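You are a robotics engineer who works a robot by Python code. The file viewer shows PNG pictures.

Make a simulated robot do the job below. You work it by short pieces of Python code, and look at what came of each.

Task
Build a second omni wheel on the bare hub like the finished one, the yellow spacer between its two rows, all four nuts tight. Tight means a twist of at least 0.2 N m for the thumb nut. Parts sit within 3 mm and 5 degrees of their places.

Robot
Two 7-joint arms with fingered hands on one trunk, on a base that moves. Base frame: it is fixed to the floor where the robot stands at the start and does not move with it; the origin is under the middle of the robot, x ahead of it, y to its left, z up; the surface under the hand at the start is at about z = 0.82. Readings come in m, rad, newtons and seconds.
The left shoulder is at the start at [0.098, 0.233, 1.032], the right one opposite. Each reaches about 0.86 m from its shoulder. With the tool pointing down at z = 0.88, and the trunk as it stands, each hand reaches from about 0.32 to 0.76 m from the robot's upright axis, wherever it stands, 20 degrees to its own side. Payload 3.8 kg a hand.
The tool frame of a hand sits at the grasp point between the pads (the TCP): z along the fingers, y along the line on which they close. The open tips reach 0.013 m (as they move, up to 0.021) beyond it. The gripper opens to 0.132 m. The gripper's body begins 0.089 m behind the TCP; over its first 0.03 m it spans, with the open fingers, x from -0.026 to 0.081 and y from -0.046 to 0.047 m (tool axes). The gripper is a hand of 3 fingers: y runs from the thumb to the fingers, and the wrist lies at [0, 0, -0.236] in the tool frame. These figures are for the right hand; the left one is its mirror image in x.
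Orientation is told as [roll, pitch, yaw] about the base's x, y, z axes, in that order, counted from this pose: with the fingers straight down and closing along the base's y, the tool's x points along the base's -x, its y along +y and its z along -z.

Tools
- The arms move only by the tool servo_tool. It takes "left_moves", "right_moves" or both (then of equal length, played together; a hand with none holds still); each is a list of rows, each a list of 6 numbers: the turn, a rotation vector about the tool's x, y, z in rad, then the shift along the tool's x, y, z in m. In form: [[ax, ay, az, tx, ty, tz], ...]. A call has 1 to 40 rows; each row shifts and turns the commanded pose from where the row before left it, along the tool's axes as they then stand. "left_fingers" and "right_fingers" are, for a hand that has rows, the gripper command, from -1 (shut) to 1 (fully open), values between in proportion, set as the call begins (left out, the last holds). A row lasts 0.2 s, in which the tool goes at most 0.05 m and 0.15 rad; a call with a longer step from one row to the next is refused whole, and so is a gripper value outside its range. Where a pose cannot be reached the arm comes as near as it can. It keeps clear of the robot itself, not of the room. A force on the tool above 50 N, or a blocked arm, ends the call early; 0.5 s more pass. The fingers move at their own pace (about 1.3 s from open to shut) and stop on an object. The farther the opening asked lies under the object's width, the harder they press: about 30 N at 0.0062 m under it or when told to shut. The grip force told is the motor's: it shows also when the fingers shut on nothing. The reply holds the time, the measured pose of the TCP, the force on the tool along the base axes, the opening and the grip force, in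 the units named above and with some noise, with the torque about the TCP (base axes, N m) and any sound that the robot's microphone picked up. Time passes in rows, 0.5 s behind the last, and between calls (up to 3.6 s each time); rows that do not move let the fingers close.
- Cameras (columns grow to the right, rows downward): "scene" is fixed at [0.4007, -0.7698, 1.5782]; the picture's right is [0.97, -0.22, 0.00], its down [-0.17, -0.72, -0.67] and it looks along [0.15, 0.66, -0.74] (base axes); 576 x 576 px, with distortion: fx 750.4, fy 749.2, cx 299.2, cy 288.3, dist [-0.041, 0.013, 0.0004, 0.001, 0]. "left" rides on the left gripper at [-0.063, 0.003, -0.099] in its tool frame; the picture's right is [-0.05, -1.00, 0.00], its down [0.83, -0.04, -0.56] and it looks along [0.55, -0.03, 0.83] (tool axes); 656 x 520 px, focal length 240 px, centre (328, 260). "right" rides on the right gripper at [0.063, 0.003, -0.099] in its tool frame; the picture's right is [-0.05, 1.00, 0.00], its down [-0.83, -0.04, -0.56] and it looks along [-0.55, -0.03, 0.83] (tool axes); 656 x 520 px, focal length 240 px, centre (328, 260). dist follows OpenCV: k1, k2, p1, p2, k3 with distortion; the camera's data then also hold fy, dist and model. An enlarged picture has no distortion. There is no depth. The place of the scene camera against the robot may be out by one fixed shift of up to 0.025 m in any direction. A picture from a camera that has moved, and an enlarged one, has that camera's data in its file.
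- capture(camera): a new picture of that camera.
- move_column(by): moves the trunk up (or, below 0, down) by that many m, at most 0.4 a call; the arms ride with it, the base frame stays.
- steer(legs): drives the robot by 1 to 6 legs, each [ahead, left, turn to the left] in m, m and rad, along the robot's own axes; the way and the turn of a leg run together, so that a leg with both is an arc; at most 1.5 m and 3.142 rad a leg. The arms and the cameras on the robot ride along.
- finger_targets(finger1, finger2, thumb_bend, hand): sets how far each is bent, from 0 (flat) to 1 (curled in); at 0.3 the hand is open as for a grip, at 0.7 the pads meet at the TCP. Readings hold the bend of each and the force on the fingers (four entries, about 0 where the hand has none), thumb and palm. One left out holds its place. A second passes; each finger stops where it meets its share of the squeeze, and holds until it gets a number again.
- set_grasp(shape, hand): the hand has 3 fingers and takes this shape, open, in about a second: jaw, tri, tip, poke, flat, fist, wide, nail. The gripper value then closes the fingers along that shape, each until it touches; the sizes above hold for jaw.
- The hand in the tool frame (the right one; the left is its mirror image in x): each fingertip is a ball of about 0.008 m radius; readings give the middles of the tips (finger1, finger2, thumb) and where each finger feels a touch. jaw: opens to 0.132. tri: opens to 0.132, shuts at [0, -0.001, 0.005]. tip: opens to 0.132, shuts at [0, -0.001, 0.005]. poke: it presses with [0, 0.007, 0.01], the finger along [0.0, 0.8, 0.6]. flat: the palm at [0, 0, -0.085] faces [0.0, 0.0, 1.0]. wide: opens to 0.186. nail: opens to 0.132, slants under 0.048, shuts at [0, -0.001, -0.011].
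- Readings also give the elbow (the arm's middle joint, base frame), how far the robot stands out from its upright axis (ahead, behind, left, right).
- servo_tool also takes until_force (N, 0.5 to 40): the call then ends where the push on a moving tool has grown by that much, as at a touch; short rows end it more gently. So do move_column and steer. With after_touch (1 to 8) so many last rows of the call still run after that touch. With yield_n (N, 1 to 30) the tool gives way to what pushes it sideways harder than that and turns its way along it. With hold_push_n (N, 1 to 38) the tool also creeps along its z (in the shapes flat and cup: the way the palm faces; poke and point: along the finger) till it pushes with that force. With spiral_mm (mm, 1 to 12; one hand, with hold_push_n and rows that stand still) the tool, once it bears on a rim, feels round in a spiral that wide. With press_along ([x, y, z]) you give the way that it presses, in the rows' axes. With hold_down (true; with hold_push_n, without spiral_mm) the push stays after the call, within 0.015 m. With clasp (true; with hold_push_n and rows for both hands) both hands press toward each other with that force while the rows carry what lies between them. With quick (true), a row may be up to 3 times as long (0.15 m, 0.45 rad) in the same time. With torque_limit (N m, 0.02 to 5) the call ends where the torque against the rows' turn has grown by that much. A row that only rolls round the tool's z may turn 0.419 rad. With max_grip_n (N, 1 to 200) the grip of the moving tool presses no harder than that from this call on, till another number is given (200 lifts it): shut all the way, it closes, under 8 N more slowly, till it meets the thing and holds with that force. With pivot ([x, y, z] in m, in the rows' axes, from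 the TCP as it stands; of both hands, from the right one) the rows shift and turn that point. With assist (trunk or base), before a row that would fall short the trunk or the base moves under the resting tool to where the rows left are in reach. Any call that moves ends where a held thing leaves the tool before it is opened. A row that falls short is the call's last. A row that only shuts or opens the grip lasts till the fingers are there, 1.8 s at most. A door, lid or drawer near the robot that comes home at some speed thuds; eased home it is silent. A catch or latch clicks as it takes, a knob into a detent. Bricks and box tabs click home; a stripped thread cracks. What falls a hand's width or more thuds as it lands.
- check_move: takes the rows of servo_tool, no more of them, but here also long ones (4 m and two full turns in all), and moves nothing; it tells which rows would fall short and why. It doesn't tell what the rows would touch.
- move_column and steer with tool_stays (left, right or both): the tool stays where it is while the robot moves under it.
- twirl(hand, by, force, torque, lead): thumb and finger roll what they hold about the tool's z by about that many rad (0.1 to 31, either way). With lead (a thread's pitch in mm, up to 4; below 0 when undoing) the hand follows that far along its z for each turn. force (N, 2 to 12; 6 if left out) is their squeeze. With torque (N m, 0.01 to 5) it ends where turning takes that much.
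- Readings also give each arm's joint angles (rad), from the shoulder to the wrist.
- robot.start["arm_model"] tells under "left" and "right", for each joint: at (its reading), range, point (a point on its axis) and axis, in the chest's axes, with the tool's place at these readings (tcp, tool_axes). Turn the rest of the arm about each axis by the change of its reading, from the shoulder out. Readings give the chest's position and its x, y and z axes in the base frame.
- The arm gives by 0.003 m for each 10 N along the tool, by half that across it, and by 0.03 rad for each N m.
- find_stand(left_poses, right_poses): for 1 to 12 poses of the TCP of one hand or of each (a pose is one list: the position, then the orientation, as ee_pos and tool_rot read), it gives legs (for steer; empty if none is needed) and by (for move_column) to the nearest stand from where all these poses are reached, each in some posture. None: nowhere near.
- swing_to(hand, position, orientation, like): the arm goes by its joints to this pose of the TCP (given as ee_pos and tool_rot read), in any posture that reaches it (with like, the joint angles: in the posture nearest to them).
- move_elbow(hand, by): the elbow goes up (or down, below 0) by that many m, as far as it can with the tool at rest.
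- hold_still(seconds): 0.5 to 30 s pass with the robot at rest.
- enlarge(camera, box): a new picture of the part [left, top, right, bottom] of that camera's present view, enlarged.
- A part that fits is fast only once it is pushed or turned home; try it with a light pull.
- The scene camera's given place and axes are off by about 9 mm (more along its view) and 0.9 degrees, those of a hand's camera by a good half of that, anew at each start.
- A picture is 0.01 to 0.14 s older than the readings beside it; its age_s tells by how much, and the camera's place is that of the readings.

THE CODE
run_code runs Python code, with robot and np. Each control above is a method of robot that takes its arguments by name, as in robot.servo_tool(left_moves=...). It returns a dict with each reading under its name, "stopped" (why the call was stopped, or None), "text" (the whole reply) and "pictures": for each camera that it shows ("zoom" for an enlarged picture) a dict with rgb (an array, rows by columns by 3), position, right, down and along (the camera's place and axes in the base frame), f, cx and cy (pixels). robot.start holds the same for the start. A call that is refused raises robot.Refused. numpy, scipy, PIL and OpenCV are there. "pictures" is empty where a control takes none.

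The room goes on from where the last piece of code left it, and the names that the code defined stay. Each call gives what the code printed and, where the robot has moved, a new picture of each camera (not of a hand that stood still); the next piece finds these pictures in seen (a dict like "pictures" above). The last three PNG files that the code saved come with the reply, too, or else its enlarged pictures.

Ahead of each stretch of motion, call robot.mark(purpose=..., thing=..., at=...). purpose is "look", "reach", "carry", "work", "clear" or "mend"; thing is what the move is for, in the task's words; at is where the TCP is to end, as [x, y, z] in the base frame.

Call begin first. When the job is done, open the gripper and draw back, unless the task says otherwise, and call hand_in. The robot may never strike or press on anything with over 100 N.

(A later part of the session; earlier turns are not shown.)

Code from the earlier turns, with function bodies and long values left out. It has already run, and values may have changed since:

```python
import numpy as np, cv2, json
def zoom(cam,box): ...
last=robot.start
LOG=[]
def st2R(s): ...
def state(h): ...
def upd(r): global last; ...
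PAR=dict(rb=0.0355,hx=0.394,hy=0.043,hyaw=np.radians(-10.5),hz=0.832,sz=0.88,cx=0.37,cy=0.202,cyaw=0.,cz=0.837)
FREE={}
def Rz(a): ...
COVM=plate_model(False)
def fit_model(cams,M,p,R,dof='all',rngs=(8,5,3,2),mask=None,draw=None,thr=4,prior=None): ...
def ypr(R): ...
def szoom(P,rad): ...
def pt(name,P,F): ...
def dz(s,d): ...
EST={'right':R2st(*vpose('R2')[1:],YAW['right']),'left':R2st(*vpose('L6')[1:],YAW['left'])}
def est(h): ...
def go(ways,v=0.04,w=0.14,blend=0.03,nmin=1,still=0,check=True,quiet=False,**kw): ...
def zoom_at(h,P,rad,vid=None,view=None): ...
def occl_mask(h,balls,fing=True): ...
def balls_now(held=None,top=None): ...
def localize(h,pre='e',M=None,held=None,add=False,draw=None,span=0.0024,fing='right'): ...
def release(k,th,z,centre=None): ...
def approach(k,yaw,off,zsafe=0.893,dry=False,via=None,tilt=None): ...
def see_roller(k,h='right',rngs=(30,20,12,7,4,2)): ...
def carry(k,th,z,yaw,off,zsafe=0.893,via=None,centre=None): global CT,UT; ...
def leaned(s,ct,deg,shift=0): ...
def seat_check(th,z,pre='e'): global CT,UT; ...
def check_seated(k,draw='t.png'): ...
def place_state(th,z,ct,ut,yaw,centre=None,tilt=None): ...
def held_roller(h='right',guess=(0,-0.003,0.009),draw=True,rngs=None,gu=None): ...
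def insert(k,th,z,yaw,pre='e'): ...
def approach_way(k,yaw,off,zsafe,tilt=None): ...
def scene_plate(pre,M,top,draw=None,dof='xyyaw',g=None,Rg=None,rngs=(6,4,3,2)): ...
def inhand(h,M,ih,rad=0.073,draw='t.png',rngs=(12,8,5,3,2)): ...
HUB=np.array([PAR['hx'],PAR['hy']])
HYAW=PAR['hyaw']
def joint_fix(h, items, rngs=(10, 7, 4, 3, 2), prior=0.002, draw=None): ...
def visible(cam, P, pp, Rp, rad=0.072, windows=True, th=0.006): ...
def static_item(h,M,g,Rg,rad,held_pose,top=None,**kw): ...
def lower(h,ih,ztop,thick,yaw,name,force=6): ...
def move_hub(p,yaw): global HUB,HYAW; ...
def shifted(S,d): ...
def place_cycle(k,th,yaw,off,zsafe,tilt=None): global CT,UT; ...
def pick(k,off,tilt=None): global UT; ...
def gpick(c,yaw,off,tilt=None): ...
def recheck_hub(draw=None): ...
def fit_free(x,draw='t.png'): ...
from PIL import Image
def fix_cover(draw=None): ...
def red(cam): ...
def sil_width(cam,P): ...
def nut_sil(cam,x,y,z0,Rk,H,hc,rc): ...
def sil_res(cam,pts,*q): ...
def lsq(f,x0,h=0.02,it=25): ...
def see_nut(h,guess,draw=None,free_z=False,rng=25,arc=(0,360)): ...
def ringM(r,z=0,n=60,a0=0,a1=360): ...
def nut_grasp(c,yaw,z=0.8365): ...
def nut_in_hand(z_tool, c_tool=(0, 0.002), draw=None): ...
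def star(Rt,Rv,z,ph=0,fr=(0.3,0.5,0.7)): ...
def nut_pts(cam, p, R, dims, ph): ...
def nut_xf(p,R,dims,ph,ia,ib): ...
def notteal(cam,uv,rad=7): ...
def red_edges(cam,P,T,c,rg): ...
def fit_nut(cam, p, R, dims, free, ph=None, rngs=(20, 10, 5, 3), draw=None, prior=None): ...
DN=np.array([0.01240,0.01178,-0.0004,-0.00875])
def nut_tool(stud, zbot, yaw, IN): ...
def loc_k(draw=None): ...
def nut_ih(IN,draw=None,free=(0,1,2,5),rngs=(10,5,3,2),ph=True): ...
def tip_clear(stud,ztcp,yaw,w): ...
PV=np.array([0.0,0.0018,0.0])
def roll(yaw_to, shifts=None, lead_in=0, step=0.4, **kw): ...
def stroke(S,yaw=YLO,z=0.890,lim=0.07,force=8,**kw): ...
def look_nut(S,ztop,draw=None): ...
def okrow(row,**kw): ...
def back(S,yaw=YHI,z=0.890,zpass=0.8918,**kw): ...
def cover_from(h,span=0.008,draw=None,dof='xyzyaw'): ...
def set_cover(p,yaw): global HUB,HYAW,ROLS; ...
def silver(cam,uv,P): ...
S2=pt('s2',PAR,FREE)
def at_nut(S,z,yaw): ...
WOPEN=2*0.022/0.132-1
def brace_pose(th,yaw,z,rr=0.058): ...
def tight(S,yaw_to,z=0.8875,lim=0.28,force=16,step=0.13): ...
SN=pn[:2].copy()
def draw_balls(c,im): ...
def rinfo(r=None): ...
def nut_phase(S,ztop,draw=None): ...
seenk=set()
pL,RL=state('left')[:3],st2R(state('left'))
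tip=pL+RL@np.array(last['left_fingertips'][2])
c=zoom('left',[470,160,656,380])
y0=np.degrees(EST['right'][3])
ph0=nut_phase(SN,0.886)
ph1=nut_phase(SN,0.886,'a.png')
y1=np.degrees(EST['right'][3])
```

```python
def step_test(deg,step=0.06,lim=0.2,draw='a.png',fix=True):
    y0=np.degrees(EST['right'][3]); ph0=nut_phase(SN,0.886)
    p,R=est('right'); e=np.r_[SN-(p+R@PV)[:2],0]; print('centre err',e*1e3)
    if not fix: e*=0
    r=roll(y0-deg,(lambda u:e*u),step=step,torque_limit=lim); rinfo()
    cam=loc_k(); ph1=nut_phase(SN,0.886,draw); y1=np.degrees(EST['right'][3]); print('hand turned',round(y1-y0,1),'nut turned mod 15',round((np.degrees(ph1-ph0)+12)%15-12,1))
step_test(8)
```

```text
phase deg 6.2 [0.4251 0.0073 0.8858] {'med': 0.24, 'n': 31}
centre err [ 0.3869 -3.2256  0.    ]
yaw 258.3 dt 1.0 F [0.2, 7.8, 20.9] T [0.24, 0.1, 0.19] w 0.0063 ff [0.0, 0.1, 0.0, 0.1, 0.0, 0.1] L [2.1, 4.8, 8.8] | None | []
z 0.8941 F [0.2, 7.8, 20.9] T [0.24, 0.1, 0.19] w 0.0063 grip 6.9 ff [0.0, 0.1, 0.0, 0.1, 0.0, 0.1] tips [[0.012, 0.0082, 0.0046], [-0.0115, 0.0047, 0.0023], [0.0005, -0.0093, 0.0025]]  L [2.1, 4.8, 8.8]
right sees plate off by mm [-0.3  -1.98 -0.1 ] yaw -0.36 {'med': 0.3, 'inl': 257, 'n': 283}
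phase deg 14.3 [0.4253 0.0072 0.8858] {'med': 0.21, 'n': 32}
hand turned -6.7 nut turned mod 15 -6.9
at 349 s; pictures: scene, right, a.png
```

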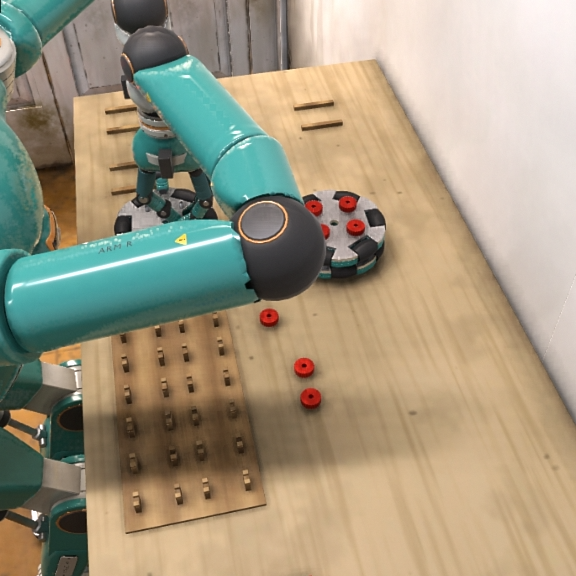

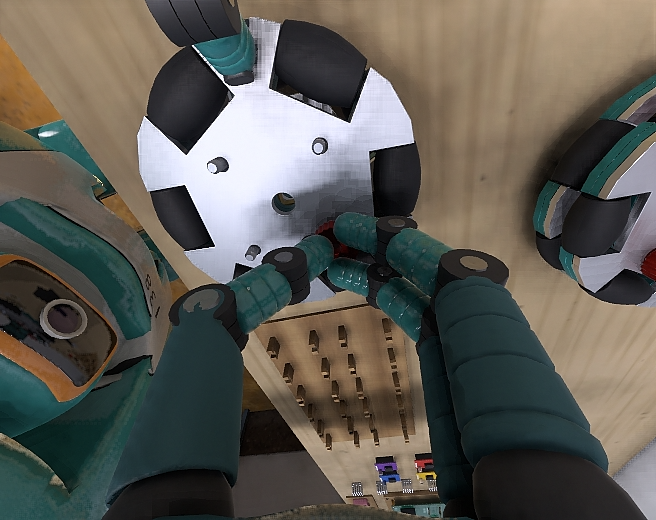

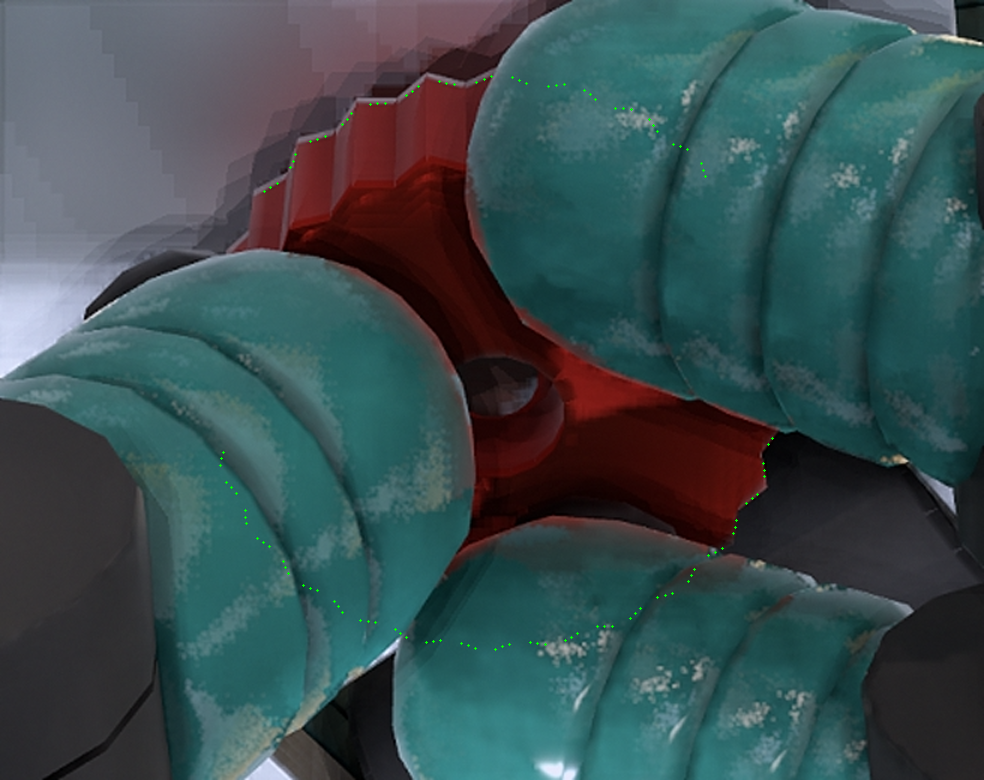

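```python
step_test(10,lim=0.12,fix=False)
```

```text
phase deg 14.3 [0.4253 0.0072 0.8858] {'med': 0.21, 'n': 32}
centre err [-1.0872 -2.2344  0.    ]
yaw 248.4 dt 1.0 F [-0.1, 5.6, 20.5] T [0.22, 0.11, 0.2] w 0.0062 ff [0.0, 0.1, 0.1, 0.1, 0.0, 0.0] L [0.1, 6.5, 8.2] | None | []
z 0.8945 F [-0.1, 5.6, 20.5] T [0.22, 0.11, 0.2] w 0.0062 grip 7.3 ff [0.0, 0.1, 0.1, 0.1, 0.0, 0.0] tips [[0.0124, 0.0079, 0.0043], [-0.0118, 0.0056, 0.0019], [-0.0001, -0.0075, 0.0026]]  L [0.1, 6.5, 8.2]
right sees plate off by mm [ 0.46 -0.99 -0.32] yaw -0.99 {'med': 0.36, 'inl': 231, 'n': 267}
phase deg 4.1 [0.4252 0.0072 0.8856] {'med': 0.25, 'n': 31}
hand turned -9.3 nut turned mod 15 -10.2
at 350 s; pictures: scene, right, a.png
```

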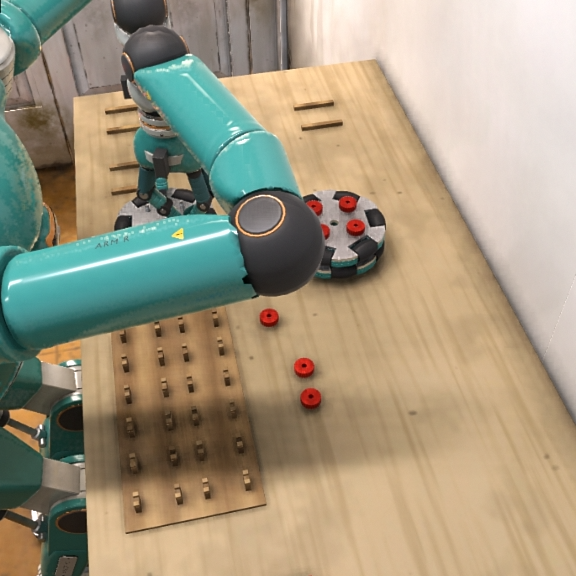

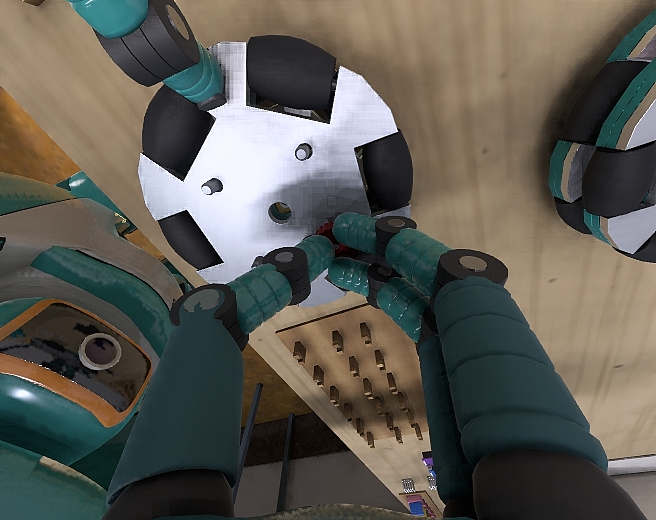

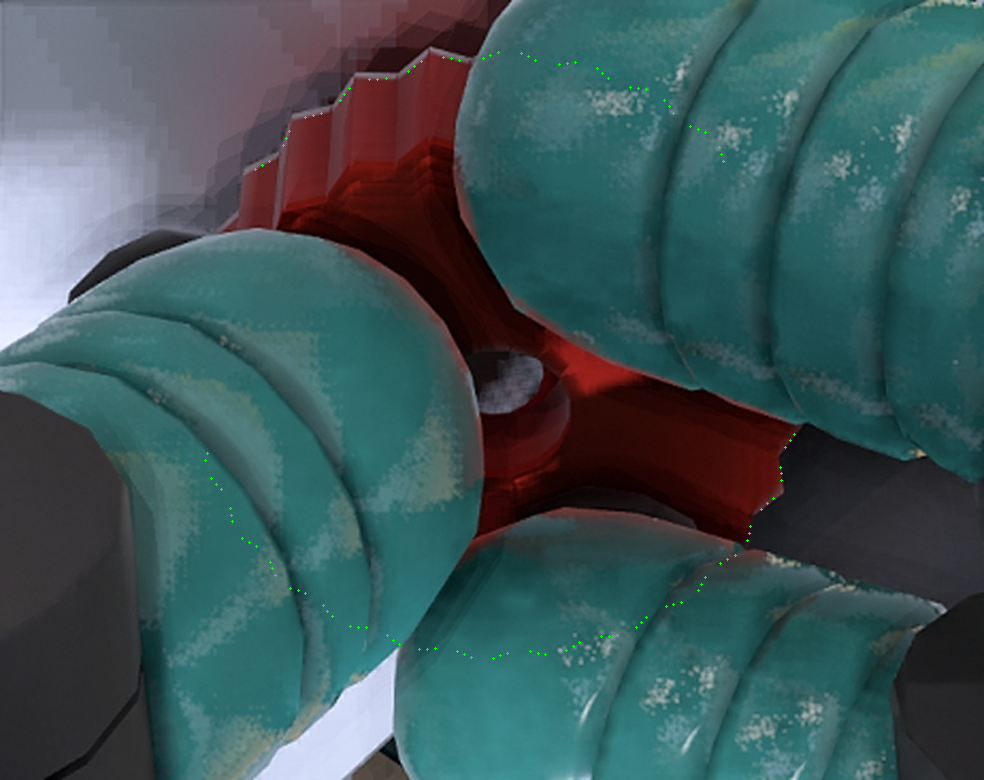

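```python
step_test(28,step=0.07,lim=0.12,fix=False)
```

```text
phase deg 4.1 [0.4252 0.0072 0.8856] {'med': 0.24, 'n': 30}
centre err [-1.4944 -2.7363  0.    ]
yaw 220.6 dt 1.7 F [1.9, 1.1, 21.3] T [0.02, 0.07, 0.22] w 0.0063 ff [0.1, 0.0, 0.0, 0.0, 0.0, 0.0] L [-0.2, 6.4, 8.9] | None | []
z 0.8938 F [1.9, 1.1, 21.3] T [0.02, 0.07, 0.22] w 0.0063 grip 6.9 ff [0.1, 0.0, 0.0, 0.0, 0.0, 0.0] tips [[0.0124, 0.0079, 0.0043], [-0.0119, 0.0038, 0.0015], [-0.0001, -0.0075, 0.0026]]  L [-0.2, 6.4, 8.9]
right sees plate off by mm [ 0.05 -0.78  0.63] yaw -1.2 {'med': 0.46, 'inl': 192, 'n': 245}
phase deg 10.9 [0.4252 0.0071 0.8853] {'med': 0.19, 'n': 27}
hand turned -27.6 nut turned mod 15 -8.1
at 352 s; pictures: scene, right, a.png
```

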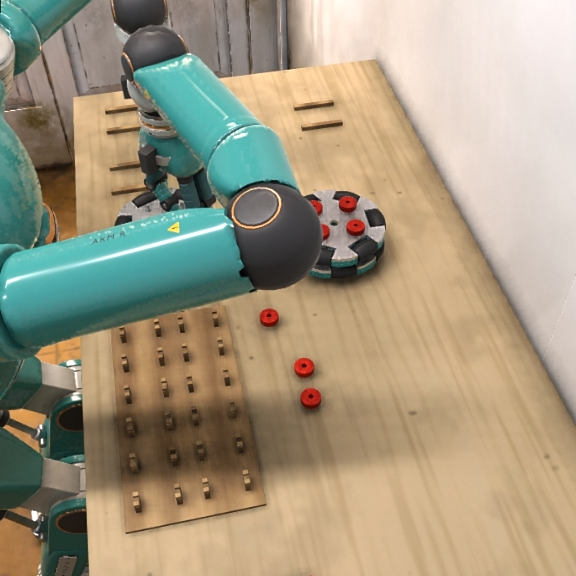

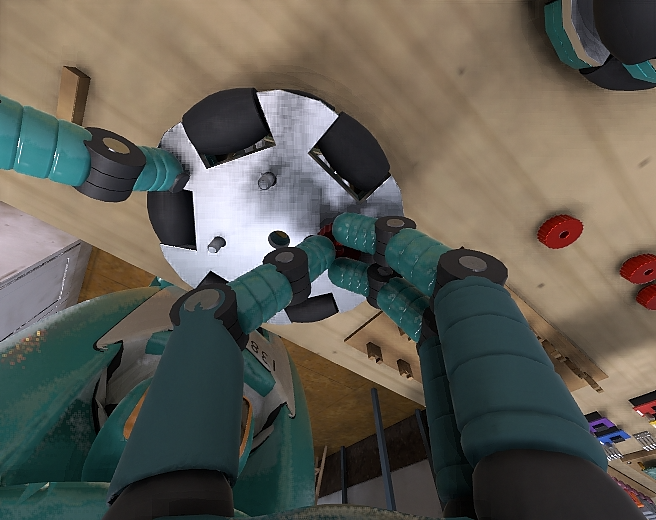

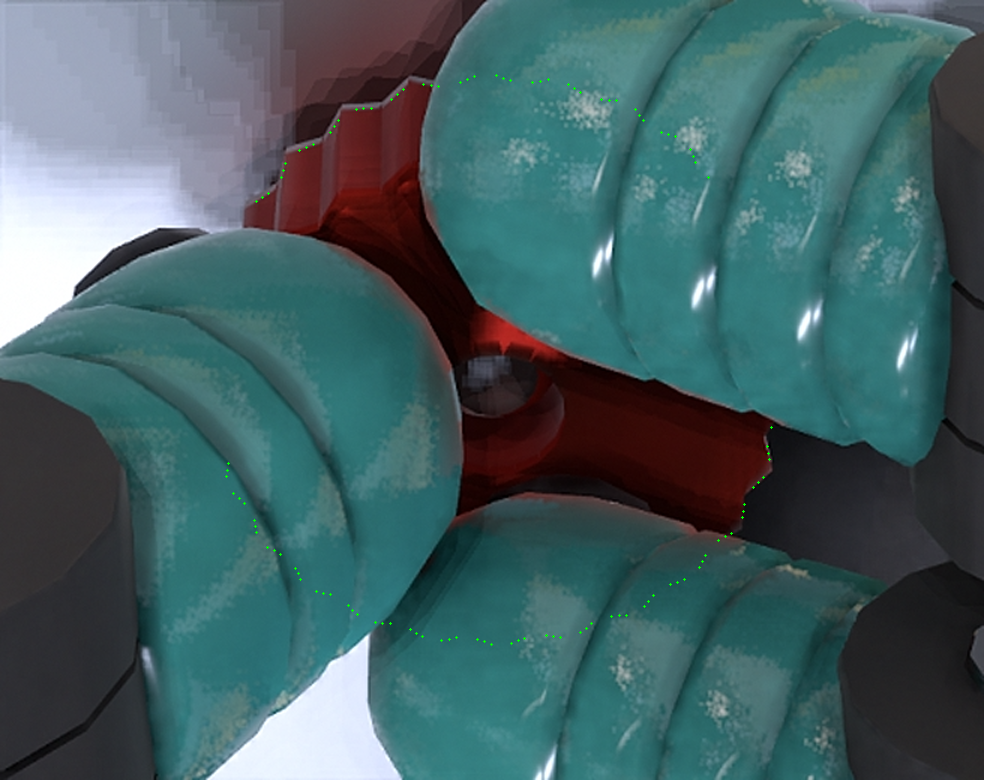

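```python
r=upd(robot.servo_tool(right_moves=[[0,0,0,0,0,0.0015]]*2,max_grip_n=12)); rinfo(); cam=loc_k()
step_test(11,step=0.06,lim=0.18,fix=False)
```

```text
z 0.8929 F [2.5, 1.2, 11.5] T [-0.16, 0.25, 0.02] w 0.0042 grip 0.1 ff [0.0, 0.1, 0.0, 0.1, 0.0, 0.1] tips [[0.0124, 0.0031, 0.0021], [-0.012, -0.0002, 0.0008], [0.0002, 0.0006, -0.0021]]  L [0.1, 1.7, 3.2]
right sees plate off by mm [-0.75  0.22  1.51] yaw -0.22 {'med': 0.38, 'inl': 196, 'n': 241}
phase deg 14.8 [0.4249 0.0078 0.8881] {'med': 0.38, 'n': 15}
centre err [-2.9209 -2.754   0.    ]
yaw 215.8 dt 1.1 F [-0.1, 0.2, 0.0] T [0.0, -0.01, 0.02] w 0.0 ff [0.0, 0.0, 0.0, 0.0, 0.0, 0.0] L [-0.4, 0.5, 2.4] | stopped in row 3 (right hand): the force on the tool passed its limit at 62 N (the readings are from after the stop); the commanded pose is now the measured one | []
z 0.8938 F [-0.1, 0.2, 0.0] T [0.0, -0.01, 0.02] w 0.0 grip 12.4 ff [0.0, 0.0, 0.0, 0.0, 0.0, 0.0] tips [[0.012, -0.0037, 0.0012], [-0.0114, -0.0041, 0.0017], [-0.0002, 0.0048, -0.0009]]  L [-0.4, 0.5, 2.4]
right sees plate off by mm [ 3.57 -4.8   1.87] yaw 0.21 {'med': 1.08, 'inl': 51, 'n': 128}
BAD FIT
code117:35: RuntimeWarning: Mean of empty slice.
  y=x.copy(); y[5]=a; y,e=step(y,rngs[1],[i for i in free if i in(0,1,2,5)]); c.append((np.abs(e).clip(0,3).mean(),y))
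numpy/_core/_methods.py:144: RuntimeWarning: invalid value encountered in scalar divide
  ret = ret.dtype.type(ret / rcount)
numpy/_core/fromnumeric.py:3860: RuntimeWarning: Mean of empty slice.
  return _methods._mean(a, axis=axis, dtype=dtype,
phase deg 0.0 [0.4251 0.0071 0.886 ] {'med': nan, 'n': 0}
hand turned -6.2 nut turned mod 15 0.2
at 354 s; hardest force stop 62 N; pictures: scene, right, a.png
```

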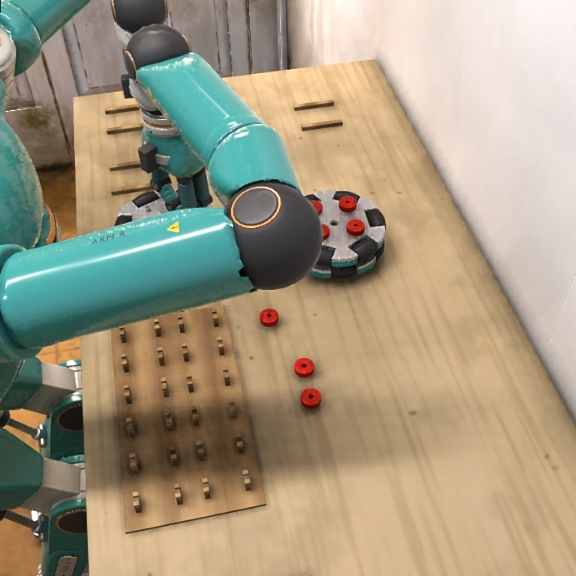

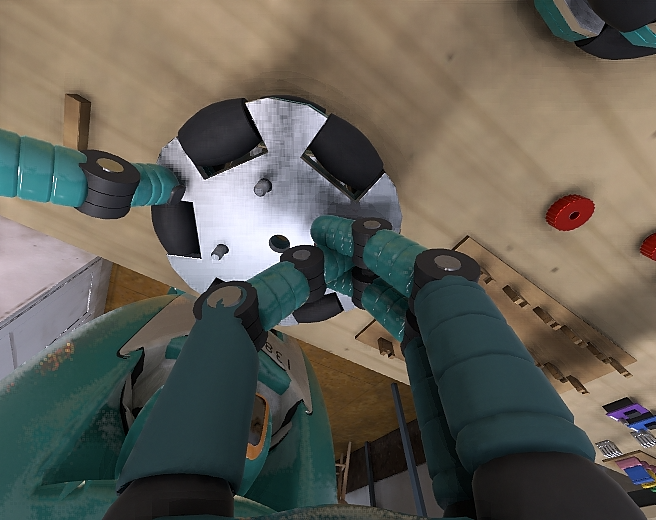

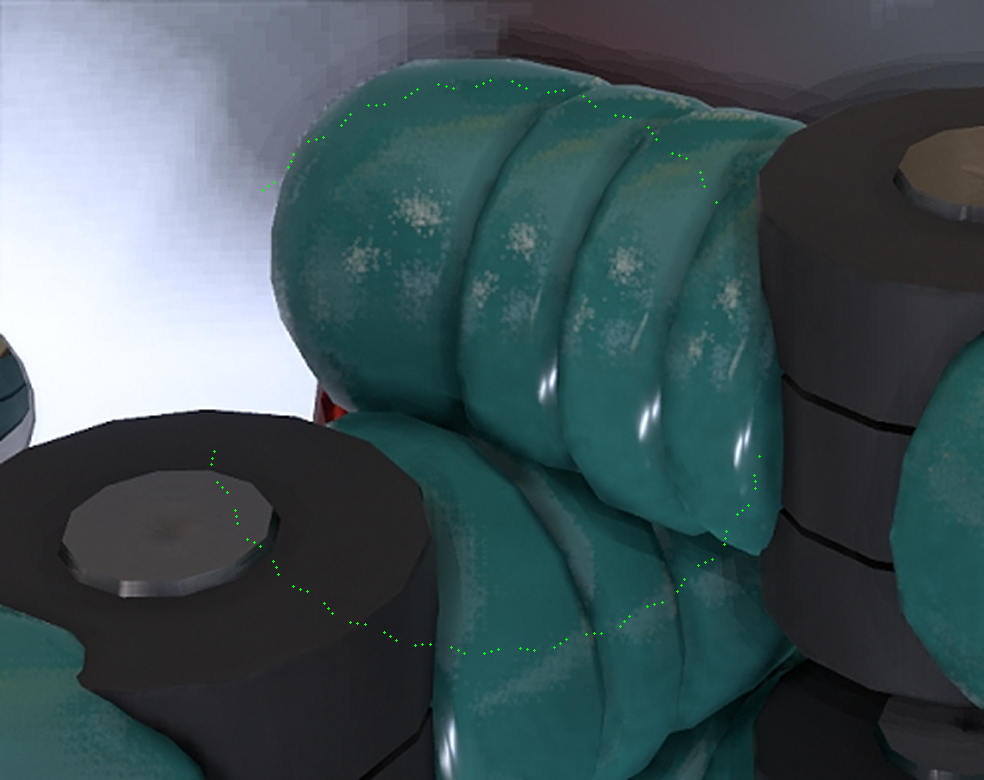

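```python
print(last['text'][:700])
EST['right']=state('right')
robot.mark(purpose='mend',thing='first thumb nut',at=list(dz(EST['right'],0.008)[:3]))
r=upd(robot.servo_tool(right_moves=[[0,0,0,0,0,-0.004]]*2+[[0.]*6],right_fingers=2*0.026/0.132-1,max_grip_n=6)); rinfo(); print(r['left_finger forces'],r.get('left_still pressing with'))
EST['right']=state('right')
pk,Rk,cam=cover_from('right',draw='a.png',dof='all')
c=szoom([*HUB,0.872],0.09); Image.fromarray(c['rgb']).save('b.png')
cam=loc_k(); pn=look_nut(S2,0.8855,'c.png')
```

```text
time: 354.0
left_ee_pos: [0.4195, 0.1916, 0.8647]
left_tool_rot: [-0.012, 0.001, -0.11]
left_contact_force: [-0.4, 0.5, 2.4]
left_wrist_torque: [-0.12, -0.02, -0.04]
left_width: 0.185
left_finger_force: 0.0
left_shape: wide
left_bend: [0.01, 0.04, 0.0]
left_finger forces: [0.0, 0.1, 0.0, 0.0, 0.0, 0.0]
left_fingertips: [[-0.013, 0.1022, -0.013], [0.0115, 0.1001, -0.0106], [-0.0005, -0.1015, -0.0151]]
left_joint angles: [1.765, 1.417, -0.834, 2.505, -1.281, 1.672, -0.14]
left_elbow: [0.381, 0.4865, 1.0573]
right_ee_pos: [0.4264, 0.0053, 0.8938]
right_tool_rot: [-0.006, -0.007, -2.516]
right_contact_force: [-0.1, 0.2, 0.0]
right_wrist_torque: [0.0, -0.01, 0.02]
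right_width: 0.0
right_finger_fo
z 0.9022 F [0.3, -0.1, 0.3] T [0.03, 0.01, -0.02] w 0.0249 grip 0.1 ff [0.1, 0.1, 0.0, 0.0, 0.0, 0.0] tips [[0.0119, 0.02, 0.0053], [-0.0121, 0.0206, 0.0043], [0.0006, -0.0218, 0.004]]  L [0.3, 0.8, 0.7]
[0.1, 0.0, 0.1, 0.0, 0.1, 0.0] None
right cover [0.4047 0.0291 0.8712] [ 0.49 -0.4  83.22] {'med': 0.24, 'inl': 303, 'n': 345}
right sees plate off by mm [ 1.34 -3.36 -0.58] yaw -1.87 {'med': 0.42, 'inl': 226, 'n': 284}
right sees plate off by mm [-0.02 -0.01 -0.02] yaw 0.01 {'med': 0.44, 'inl': 220, 'n': 280}
nut off mm [0.12 0.91] top 0.8855 top if on axis 0.8844 in tool [-4.9  1.6 17.3] {'med': 0.28, 'n': 113}
at 355 s; pictures: scene, right, a.png, b.png, c.png
```

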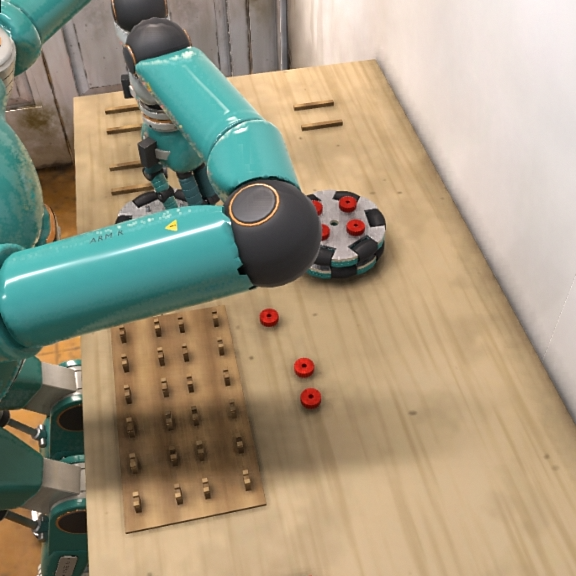

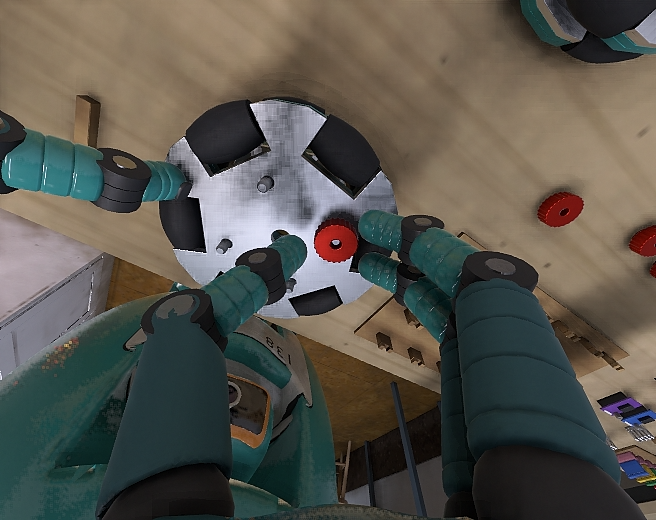

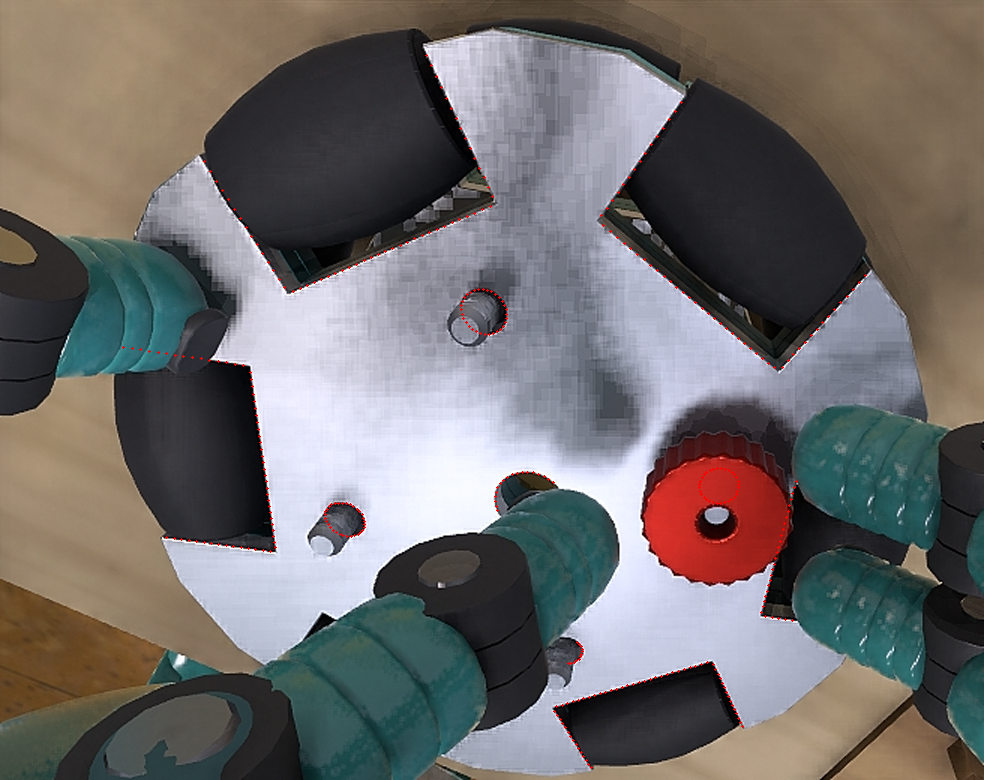

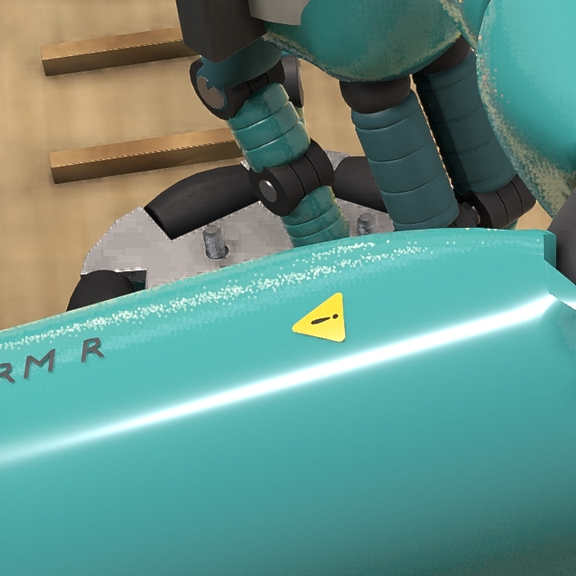

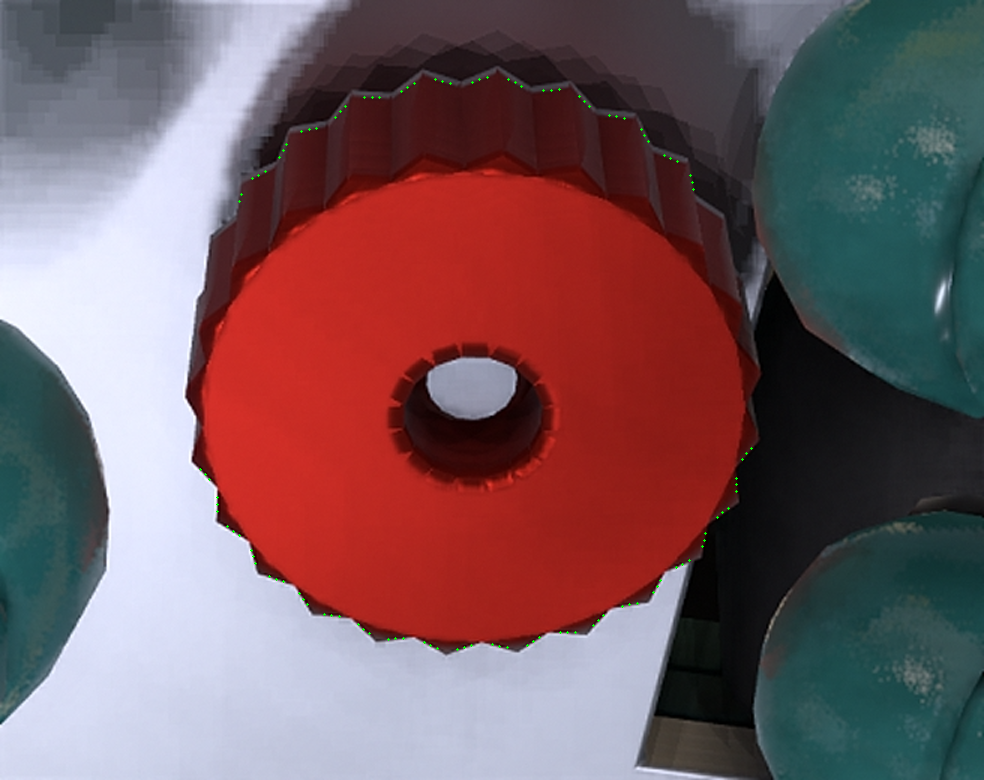

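```python
EST['right']=state('right')
pk,Rk,cam=cover_from('right',span=0.006)
set_cover(pk+[0.0003,0,0],np.radians(ypr(Rk)[2])); S2=pt('s2',PAR,FREE); print(HUB,np.degrees(HYAW),S2)
pn=look_nut(S2,0.8855); SN=pn[:2].copy()
t=at_nut(SN,0.8878,318); robot.mark(purpose='mend',thing='first thumb nut',at=list(t[:3]))
r=go({'right':[at_nut(SN,0.897,310),at_nut(SN,0.893,318),t]},v=0.004,w=0.14,blend=0.002,right_fingers=WOPEN); rinfo()
pn=look_nut(S2,0.8855); print(EST['right'])
r=upd(robot.servo_tool(right_moves=[[0.]*6]*2,right_fingers=-1,max_grip_n=3)); rinfo()
pn=look_nut(S2,0.8855,'a.png'); print(EST['right'])
```

```text
right cover [0.4048 0.0292 0.8715] [ 0.    0.   83.35] {'med': 0.42, 'inl': 266, 'n': 345}
[0.4052 0.0291] -7.480000000000014 [0.4259 0.0021 0.8811]
right sees plate off by mm [-0.33 -0.01 -0.59] yaw 0.02 {'med': 0.45, 'inl': 220, 'n': 279}
nut off mm [0.18 0.9 ] top 0.8856 top if on axis 0.8843 in tool [-4.9  1.6 17.2] {'med': 0.29, 'n': 113}
right pos [0.4228 0.0012 0.8884] yaw/tx/ty [317.94  -0.11   0.29] F [0.1, 0.2, -0.2] T [-0.04, -0.01, 0.02] w 0.0224 grip 0.1 stop None
z 0.8884 F [0.1, 0.2, -0.2] T [-0.04, -0.01, 0.02] w 0.0224 grip 0.1 ff [0.0, 0.1, 0.0, 0.0, 0.0, 0.0] tips [[0.012, 0.0188, 0.0052], [-0.0126, 0.0191, 0.0052], [-0.0001, -0.0198, 0.004]]  L [-0.1, -0.1, 1.5]
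right sees plate off by mm [-0.4  -0.38  0.29] yaw -0.24 {'med': 0.28, 'inl': 240, 'n': 285}
nut off mm [-0.16  1.06] top 0.8857 top if on axis 0.8844 in tool [-0.1  1.7  2. ] {'med': 0.31, 'n': 104}
[ 0.4245  0.0019  0.8878  5.5537 -0.0014  0.0035]
z 0.8901 F [-0.5, -3.6, 3.2] T [0.05, -0.01, -0.03] w 0.0075 grip 3.4 ff [2.3, 1.5, 0.1, 0.0, 1.3, 0.1] tips [[0.0123, 0.0132, 0.0056], [-0.0118, 0.0123, 0.0046], [-0.0001, -0.0138, 0.0043]] right_touch: [[0.0107, 0.0111, 0.006], [-0.0079, 0.0106, 0.0074], [0.0011, -0.0094, 0.0049]] L [0.3, 1.0, 2.1]
right sees plate off by mm [ 0.5   1.32 -1.83] yaw 0.13 {'med': 0.31, 'inl': 237, 'n': 287}
nut off mm [-0.17  0.99] top 0.8856 top if on axis 0.8841 in tool [0.4 3.  3.9] {'med': 0.31, 'n': 59}
[ 0.424   0.0006  0.8896  5.5515 -0.0014  0.0035]
at 360 s; pictures: scene, right, a.png
```

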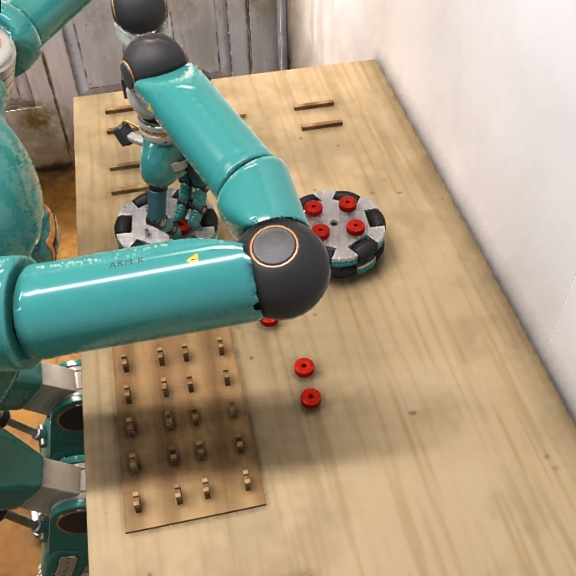

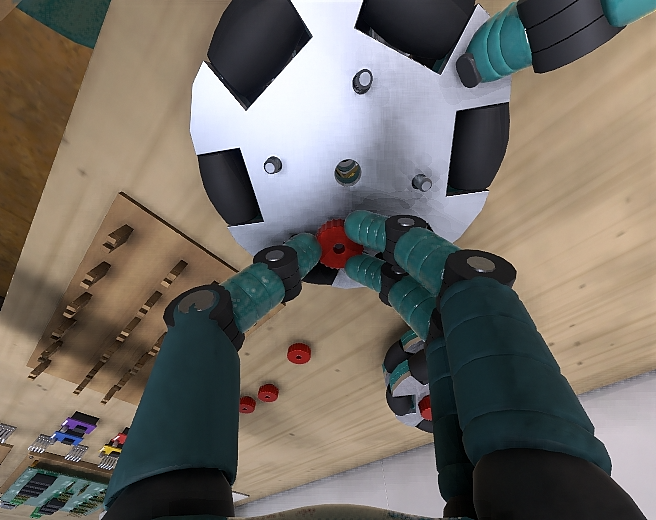

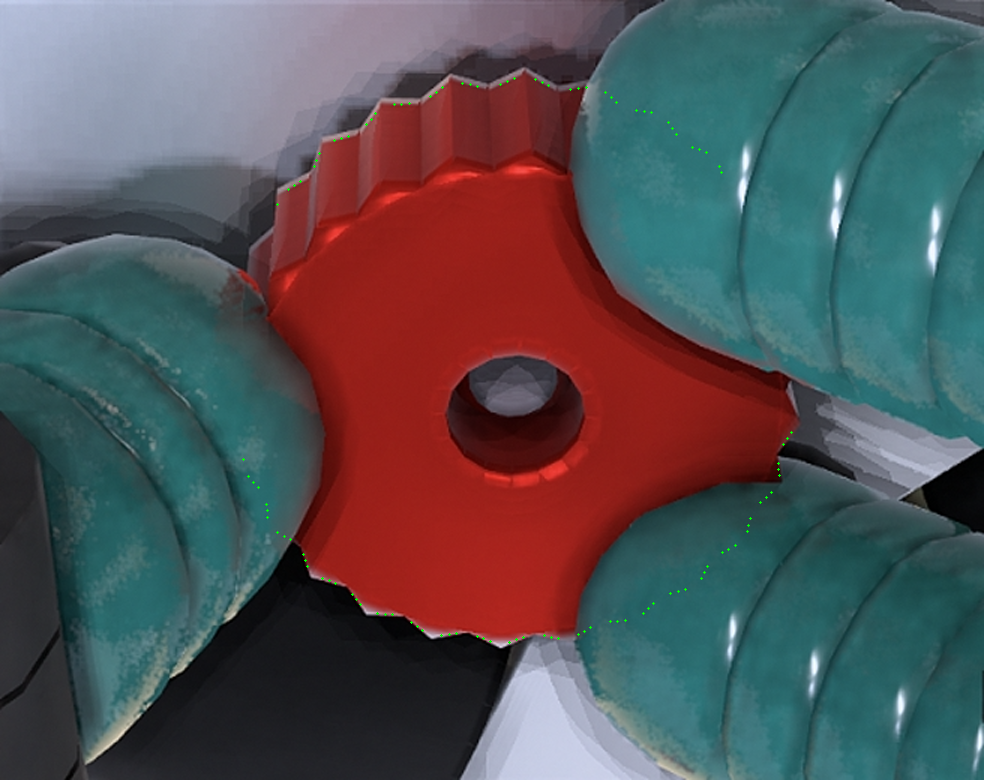

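```python
for k in range(3):
    r=upd(robot.hold_still(seconds=0.5+0.033*k)); print(r['time'],'R',r['right_contact_force'],r['right_mean force'],r['right_finger forces'],r['right_ee_pos'],'L',r['left_contact_force'],r['left_mean force'],r['left_finger forces'][4],[l for l in r['text'].split('\n') if 'sound' in l.lower() or 'hear' in l.lower()])
    for j in range(2):
        g=np.array([*SN,0.8855]); cam=zoom_at('right',g,0.02)
        (pn,Rn,_,ph_),info=fit_nut(cam,g,np.eye(3),DN,[0,1,2,5],rngs=(20,10,5,3,2))
        gk=pt('k0',PAR,FREE); camk=zoom_at('right',gk,0.068); pk,Rk,inf=fit_model(camk,COVM,gk,Rz(PAR['kyaw']),rngs=(8,5,3,2),mask=occl_mask('right',[]))
        print('   age',cam.get('age_s'),'nut',(pn*1e3).round(2),round(np.degrees(ph_)%15,1),'cover',(pk*1e3).round(2),ypr(Rk),inf['med'])
print(robot.start.get('text','')[:0]); print(list(last.keys()))
```

```text
360.5 R [0.4, -3.1, 18.8] [-1.03, -3.76, 10.08] [0.1, 0.1, 0.1, 0.0, 0.1, 0.0] [0.4232, 0.0016, 0.8935] L [0.0, 1.8, 4.0] [-0.1, 1.16, 2.65] 0.0 []
   age 0.031 nut [425.95   2.39 882.4 ] 0.2 cover [405.22  28.31 868.79] [ 0.16 -0.43 83.57] 0.3
   age 0.031 nut [425.95   2.39 882.4 ] 0.2 cover [405.22  28.31 868.79] [ 0.16 -0.43 83.57] 0.3
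361.0 R [-0.2, -1.4, 10.8] [0.72, -1.2, 14.12] [0.5, 0.2, 0.0, 0.1, 2.7, 0.0] [0.4237, 0.0023, 0.8934] L [-0.1, 0.4, 2.0] [-0.36, 1.65, 1.95] 0.0 []
   age 0.042 nut [425.59   4.23 884.93] 0.4 cover [404.32  27.12 868.3 ] [ 0.27 -0.13 83.58] 0.27
   age 0.042 nut [425.7    4.02 884.6 ] 0.7 cover [404.32  27.12 868.3 ] [ 0.28 -0.13 83.58] 0.27
361.6 R [0.2, -1.0, 10.3] [0.38, -1.08, 14.12] [0.5, 0.2, 0.0, 0.1, 2.6, 0.1] [0.4237, 0.0022, 0.8934] L [-0.4, 0.8, 1.7] [0.08, 1.12, 2.4] 0.0 []
   age 0.043 nut [425.43   0.56 881.2 ] 10.2 cover [404.35  27.14 868.28] [ 0.22 -0.1  83.57] 0.28
   age 0.043 nut [426.78   6.45 887.52] 14.3 cover [404.35  27.14 868.28] [ 0.22 -0.1  83.57] 0.28

['stopped', 'text', 'time', 'left_ee_pos', 'left_tool_rot', 'left_contact_force', 'left_mean force', 'left_wrist_torque', 'left_width', 'left_finger_force', 'left_shape', 'left_bend', 'left_finger forces', 'left_fingertips', 'left_joint angles', 'left_elbow', 'right_ee_pos', 'right_tool_rot', 'right_contact_force', 'right_mean force', 'right_wrist_torque', 'right_width', 'right_finger_force', 'right_shape', 'right_bend', 'right_finger forces', 'right_fingertips', 'right_touch', 'right_joint angles', 'right_elbow', 'trunk travel left (down, up)', 'robot x, y, heading', 'stands out', 'chest position', 'chest axes', 'stops so far', 'pictures']
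at 362 s; pictures: scene, right, 866_zoom.png, 867_zoom.png, 868_zoom.png
```

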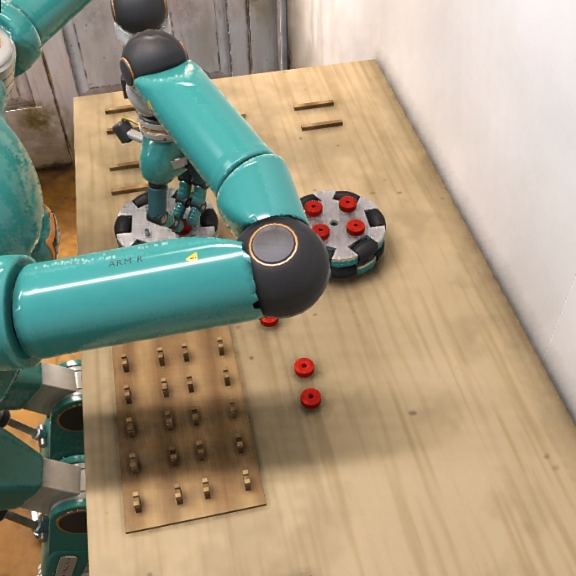

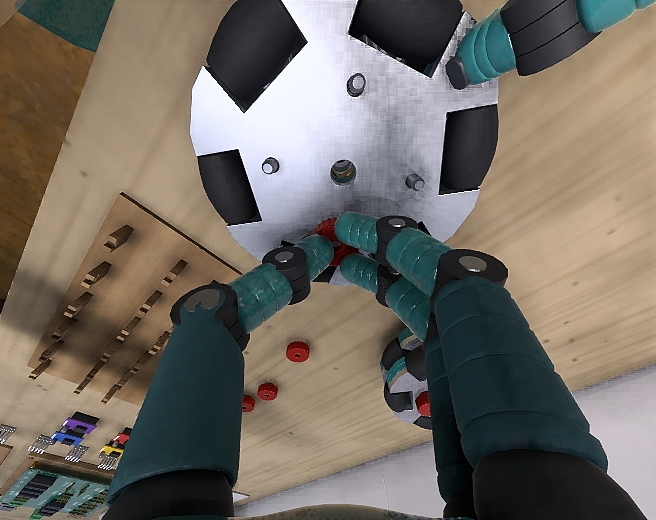

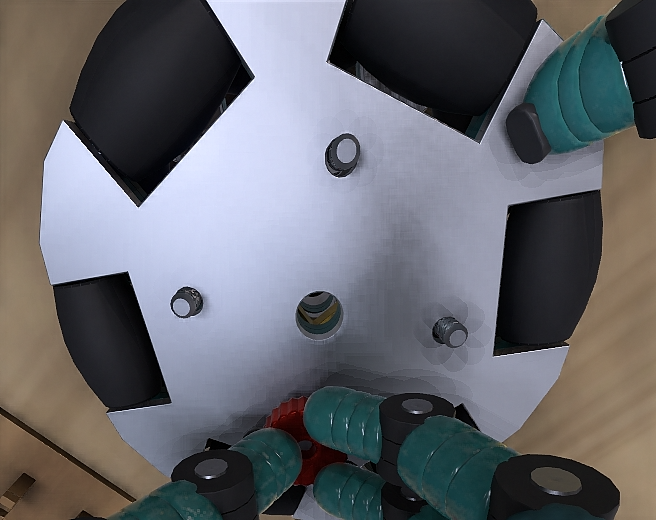

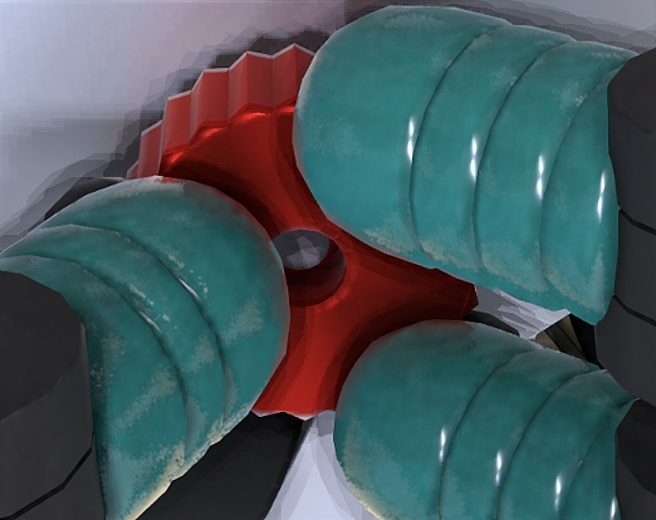

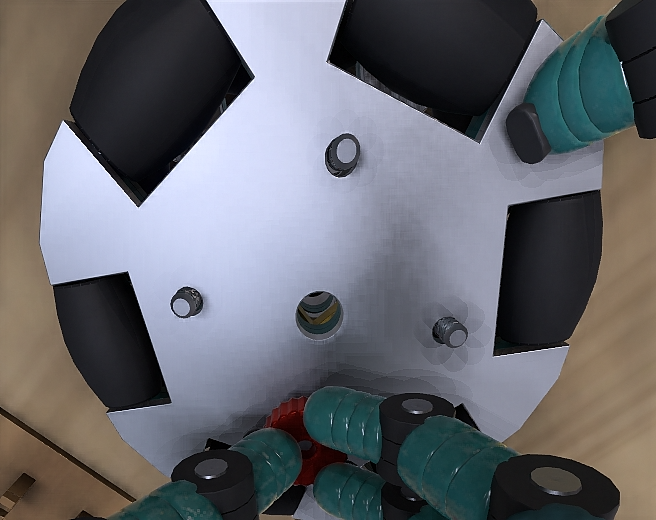

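```python
EST['right']=state('right')
robot.mark(purpose='mend',thing='first thumb nut',at=list(dz(EST['right'],0.008)[:3]))
r=upd(robot.servo_tool(right_moves=[[0,0,0,0,0,-0.006]]*2+[[0.]*6],right_fingers=2*0.03/0.132-1)); rinfo()
EST['right']=state('right'); pk,Rk,cam=cover_from('right',span=0.005)
set_cover(pk,np.radians(ypr(Rk)[2])); S2=pt('s2',PAR,FREE); pn=look_nut(S2,0.8855); SN=pn[:2].copy()
for k in range(4):
    r=upd(robot.hold_still(seconds=0.5+0.011*k)); print(r['time'],'R',r['right_contact_force'],'L',r['left_contact_force'],r['left_mean force'],r['left_finger forces'][4],r['left_ee_pos'])
    g=np.array([*SN,0.8855]); cam=zoom_at('right',g,0.02)
    (pn,Rn,_,ph_),info=fit_nut(cam,g,np.eye(3),DN,[0,1,2,5],rngs=(20,10,5,3,2))
    gk=pt('k0',PAR,FREE); camk=zoom_at('right',gk,0.068); pk,Rk,inf=fit_model(camk,COVM,gk,Rz(PAR['kyaw']),rngs=(8,5,3,2),mask=occl_mask('right',[]))
    print('   age',cam.get('age_s'),'nut',(pn*1e3).round(2),round(np.degrees(ph_)%15,1),'cover',(pk*1e3).round(2),ypr(Rk),inf['med'])
Image.fromarray(camk['rgb']).save('a.png')
```

```text
z 0.9002 F [-0.4, -0.1, 0.3] T [-0.03, 0.02, 0.01] w 0.0297 grip 0.1 ff [0.0, 0.1, 0.0, 0.0, 0.1, 0.0] tips [[0.0118, 0.0223, 0.0066], [-0.0128, 0.0235, 0.005], [-0.0006, -0.0247, 0.0038]]  L [0.7, 1.7, 3.1]
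right cover [0.4041 0.0281 0.8716] [ 0.    0.   83.32] {'med': 0.31, 'inl': 316, 'n': 390}
right sees plate off by mm [-0.    0.01 -0.41] yaw 0.04 {'med': 0.28, 'inl': 262, 'n': 306}
nut off mm [-0.15  1.01] top 0.8858 top if on axis 0.8843 in tool [ 0.   2.3 14.8] {'med': 0.22, 'n': 112}
363.2 R [-0.6, 0.0, 0.2] L [0.7, 0.3, 1.6] [-0.16, 1.36, 2.64] 0.0 [0.419, 0.1918, 0.8642]
   age 0.052 nut [424.7    1.91 885.93] 2.0 cover [404.14  27.9  872.22] [ 0.22 -0.45 83.33] 0.28
363.7 R [0.1, -0.4, -0.7] L [0.1, 3.3, 3.2] [-0.22, 1.57, 2.48] 0.1 [0.419, 0.1918, 0.8642]
   age 0.03 nut [424.74   1.88 885.96] 2.0 cover [404.2   27.87 872.25] [ 0.24 -0.45 83.32] 0.27
364.2 R [0.3, -0.6, 0.1] L [0.3, 1.2, 1.3] [0.11, 1.51, 2.73] 0.1 [0.419, 0.1918, 0.8642]
   age 0.04 nut [424.75   1.88 885.98] 2.0 cover [404.21  27.87 872.27] [ 0.24 -0.44 83.32] 0.27
364.7 R [-0.7, 0.0, 0.4] L [0.2, 2.4, 3.3] [0.29, 1.87, 2.44] 0.0 [0.419, 0.1918, 0.8642]
   age 0.051 nut [424.73   1.9  885.99] 2.0 cover [404.19  27.89 872.28] [ 0.21 -0.44 83.33] 0.29
at 365 s; pictures: scene, right, a.png
```

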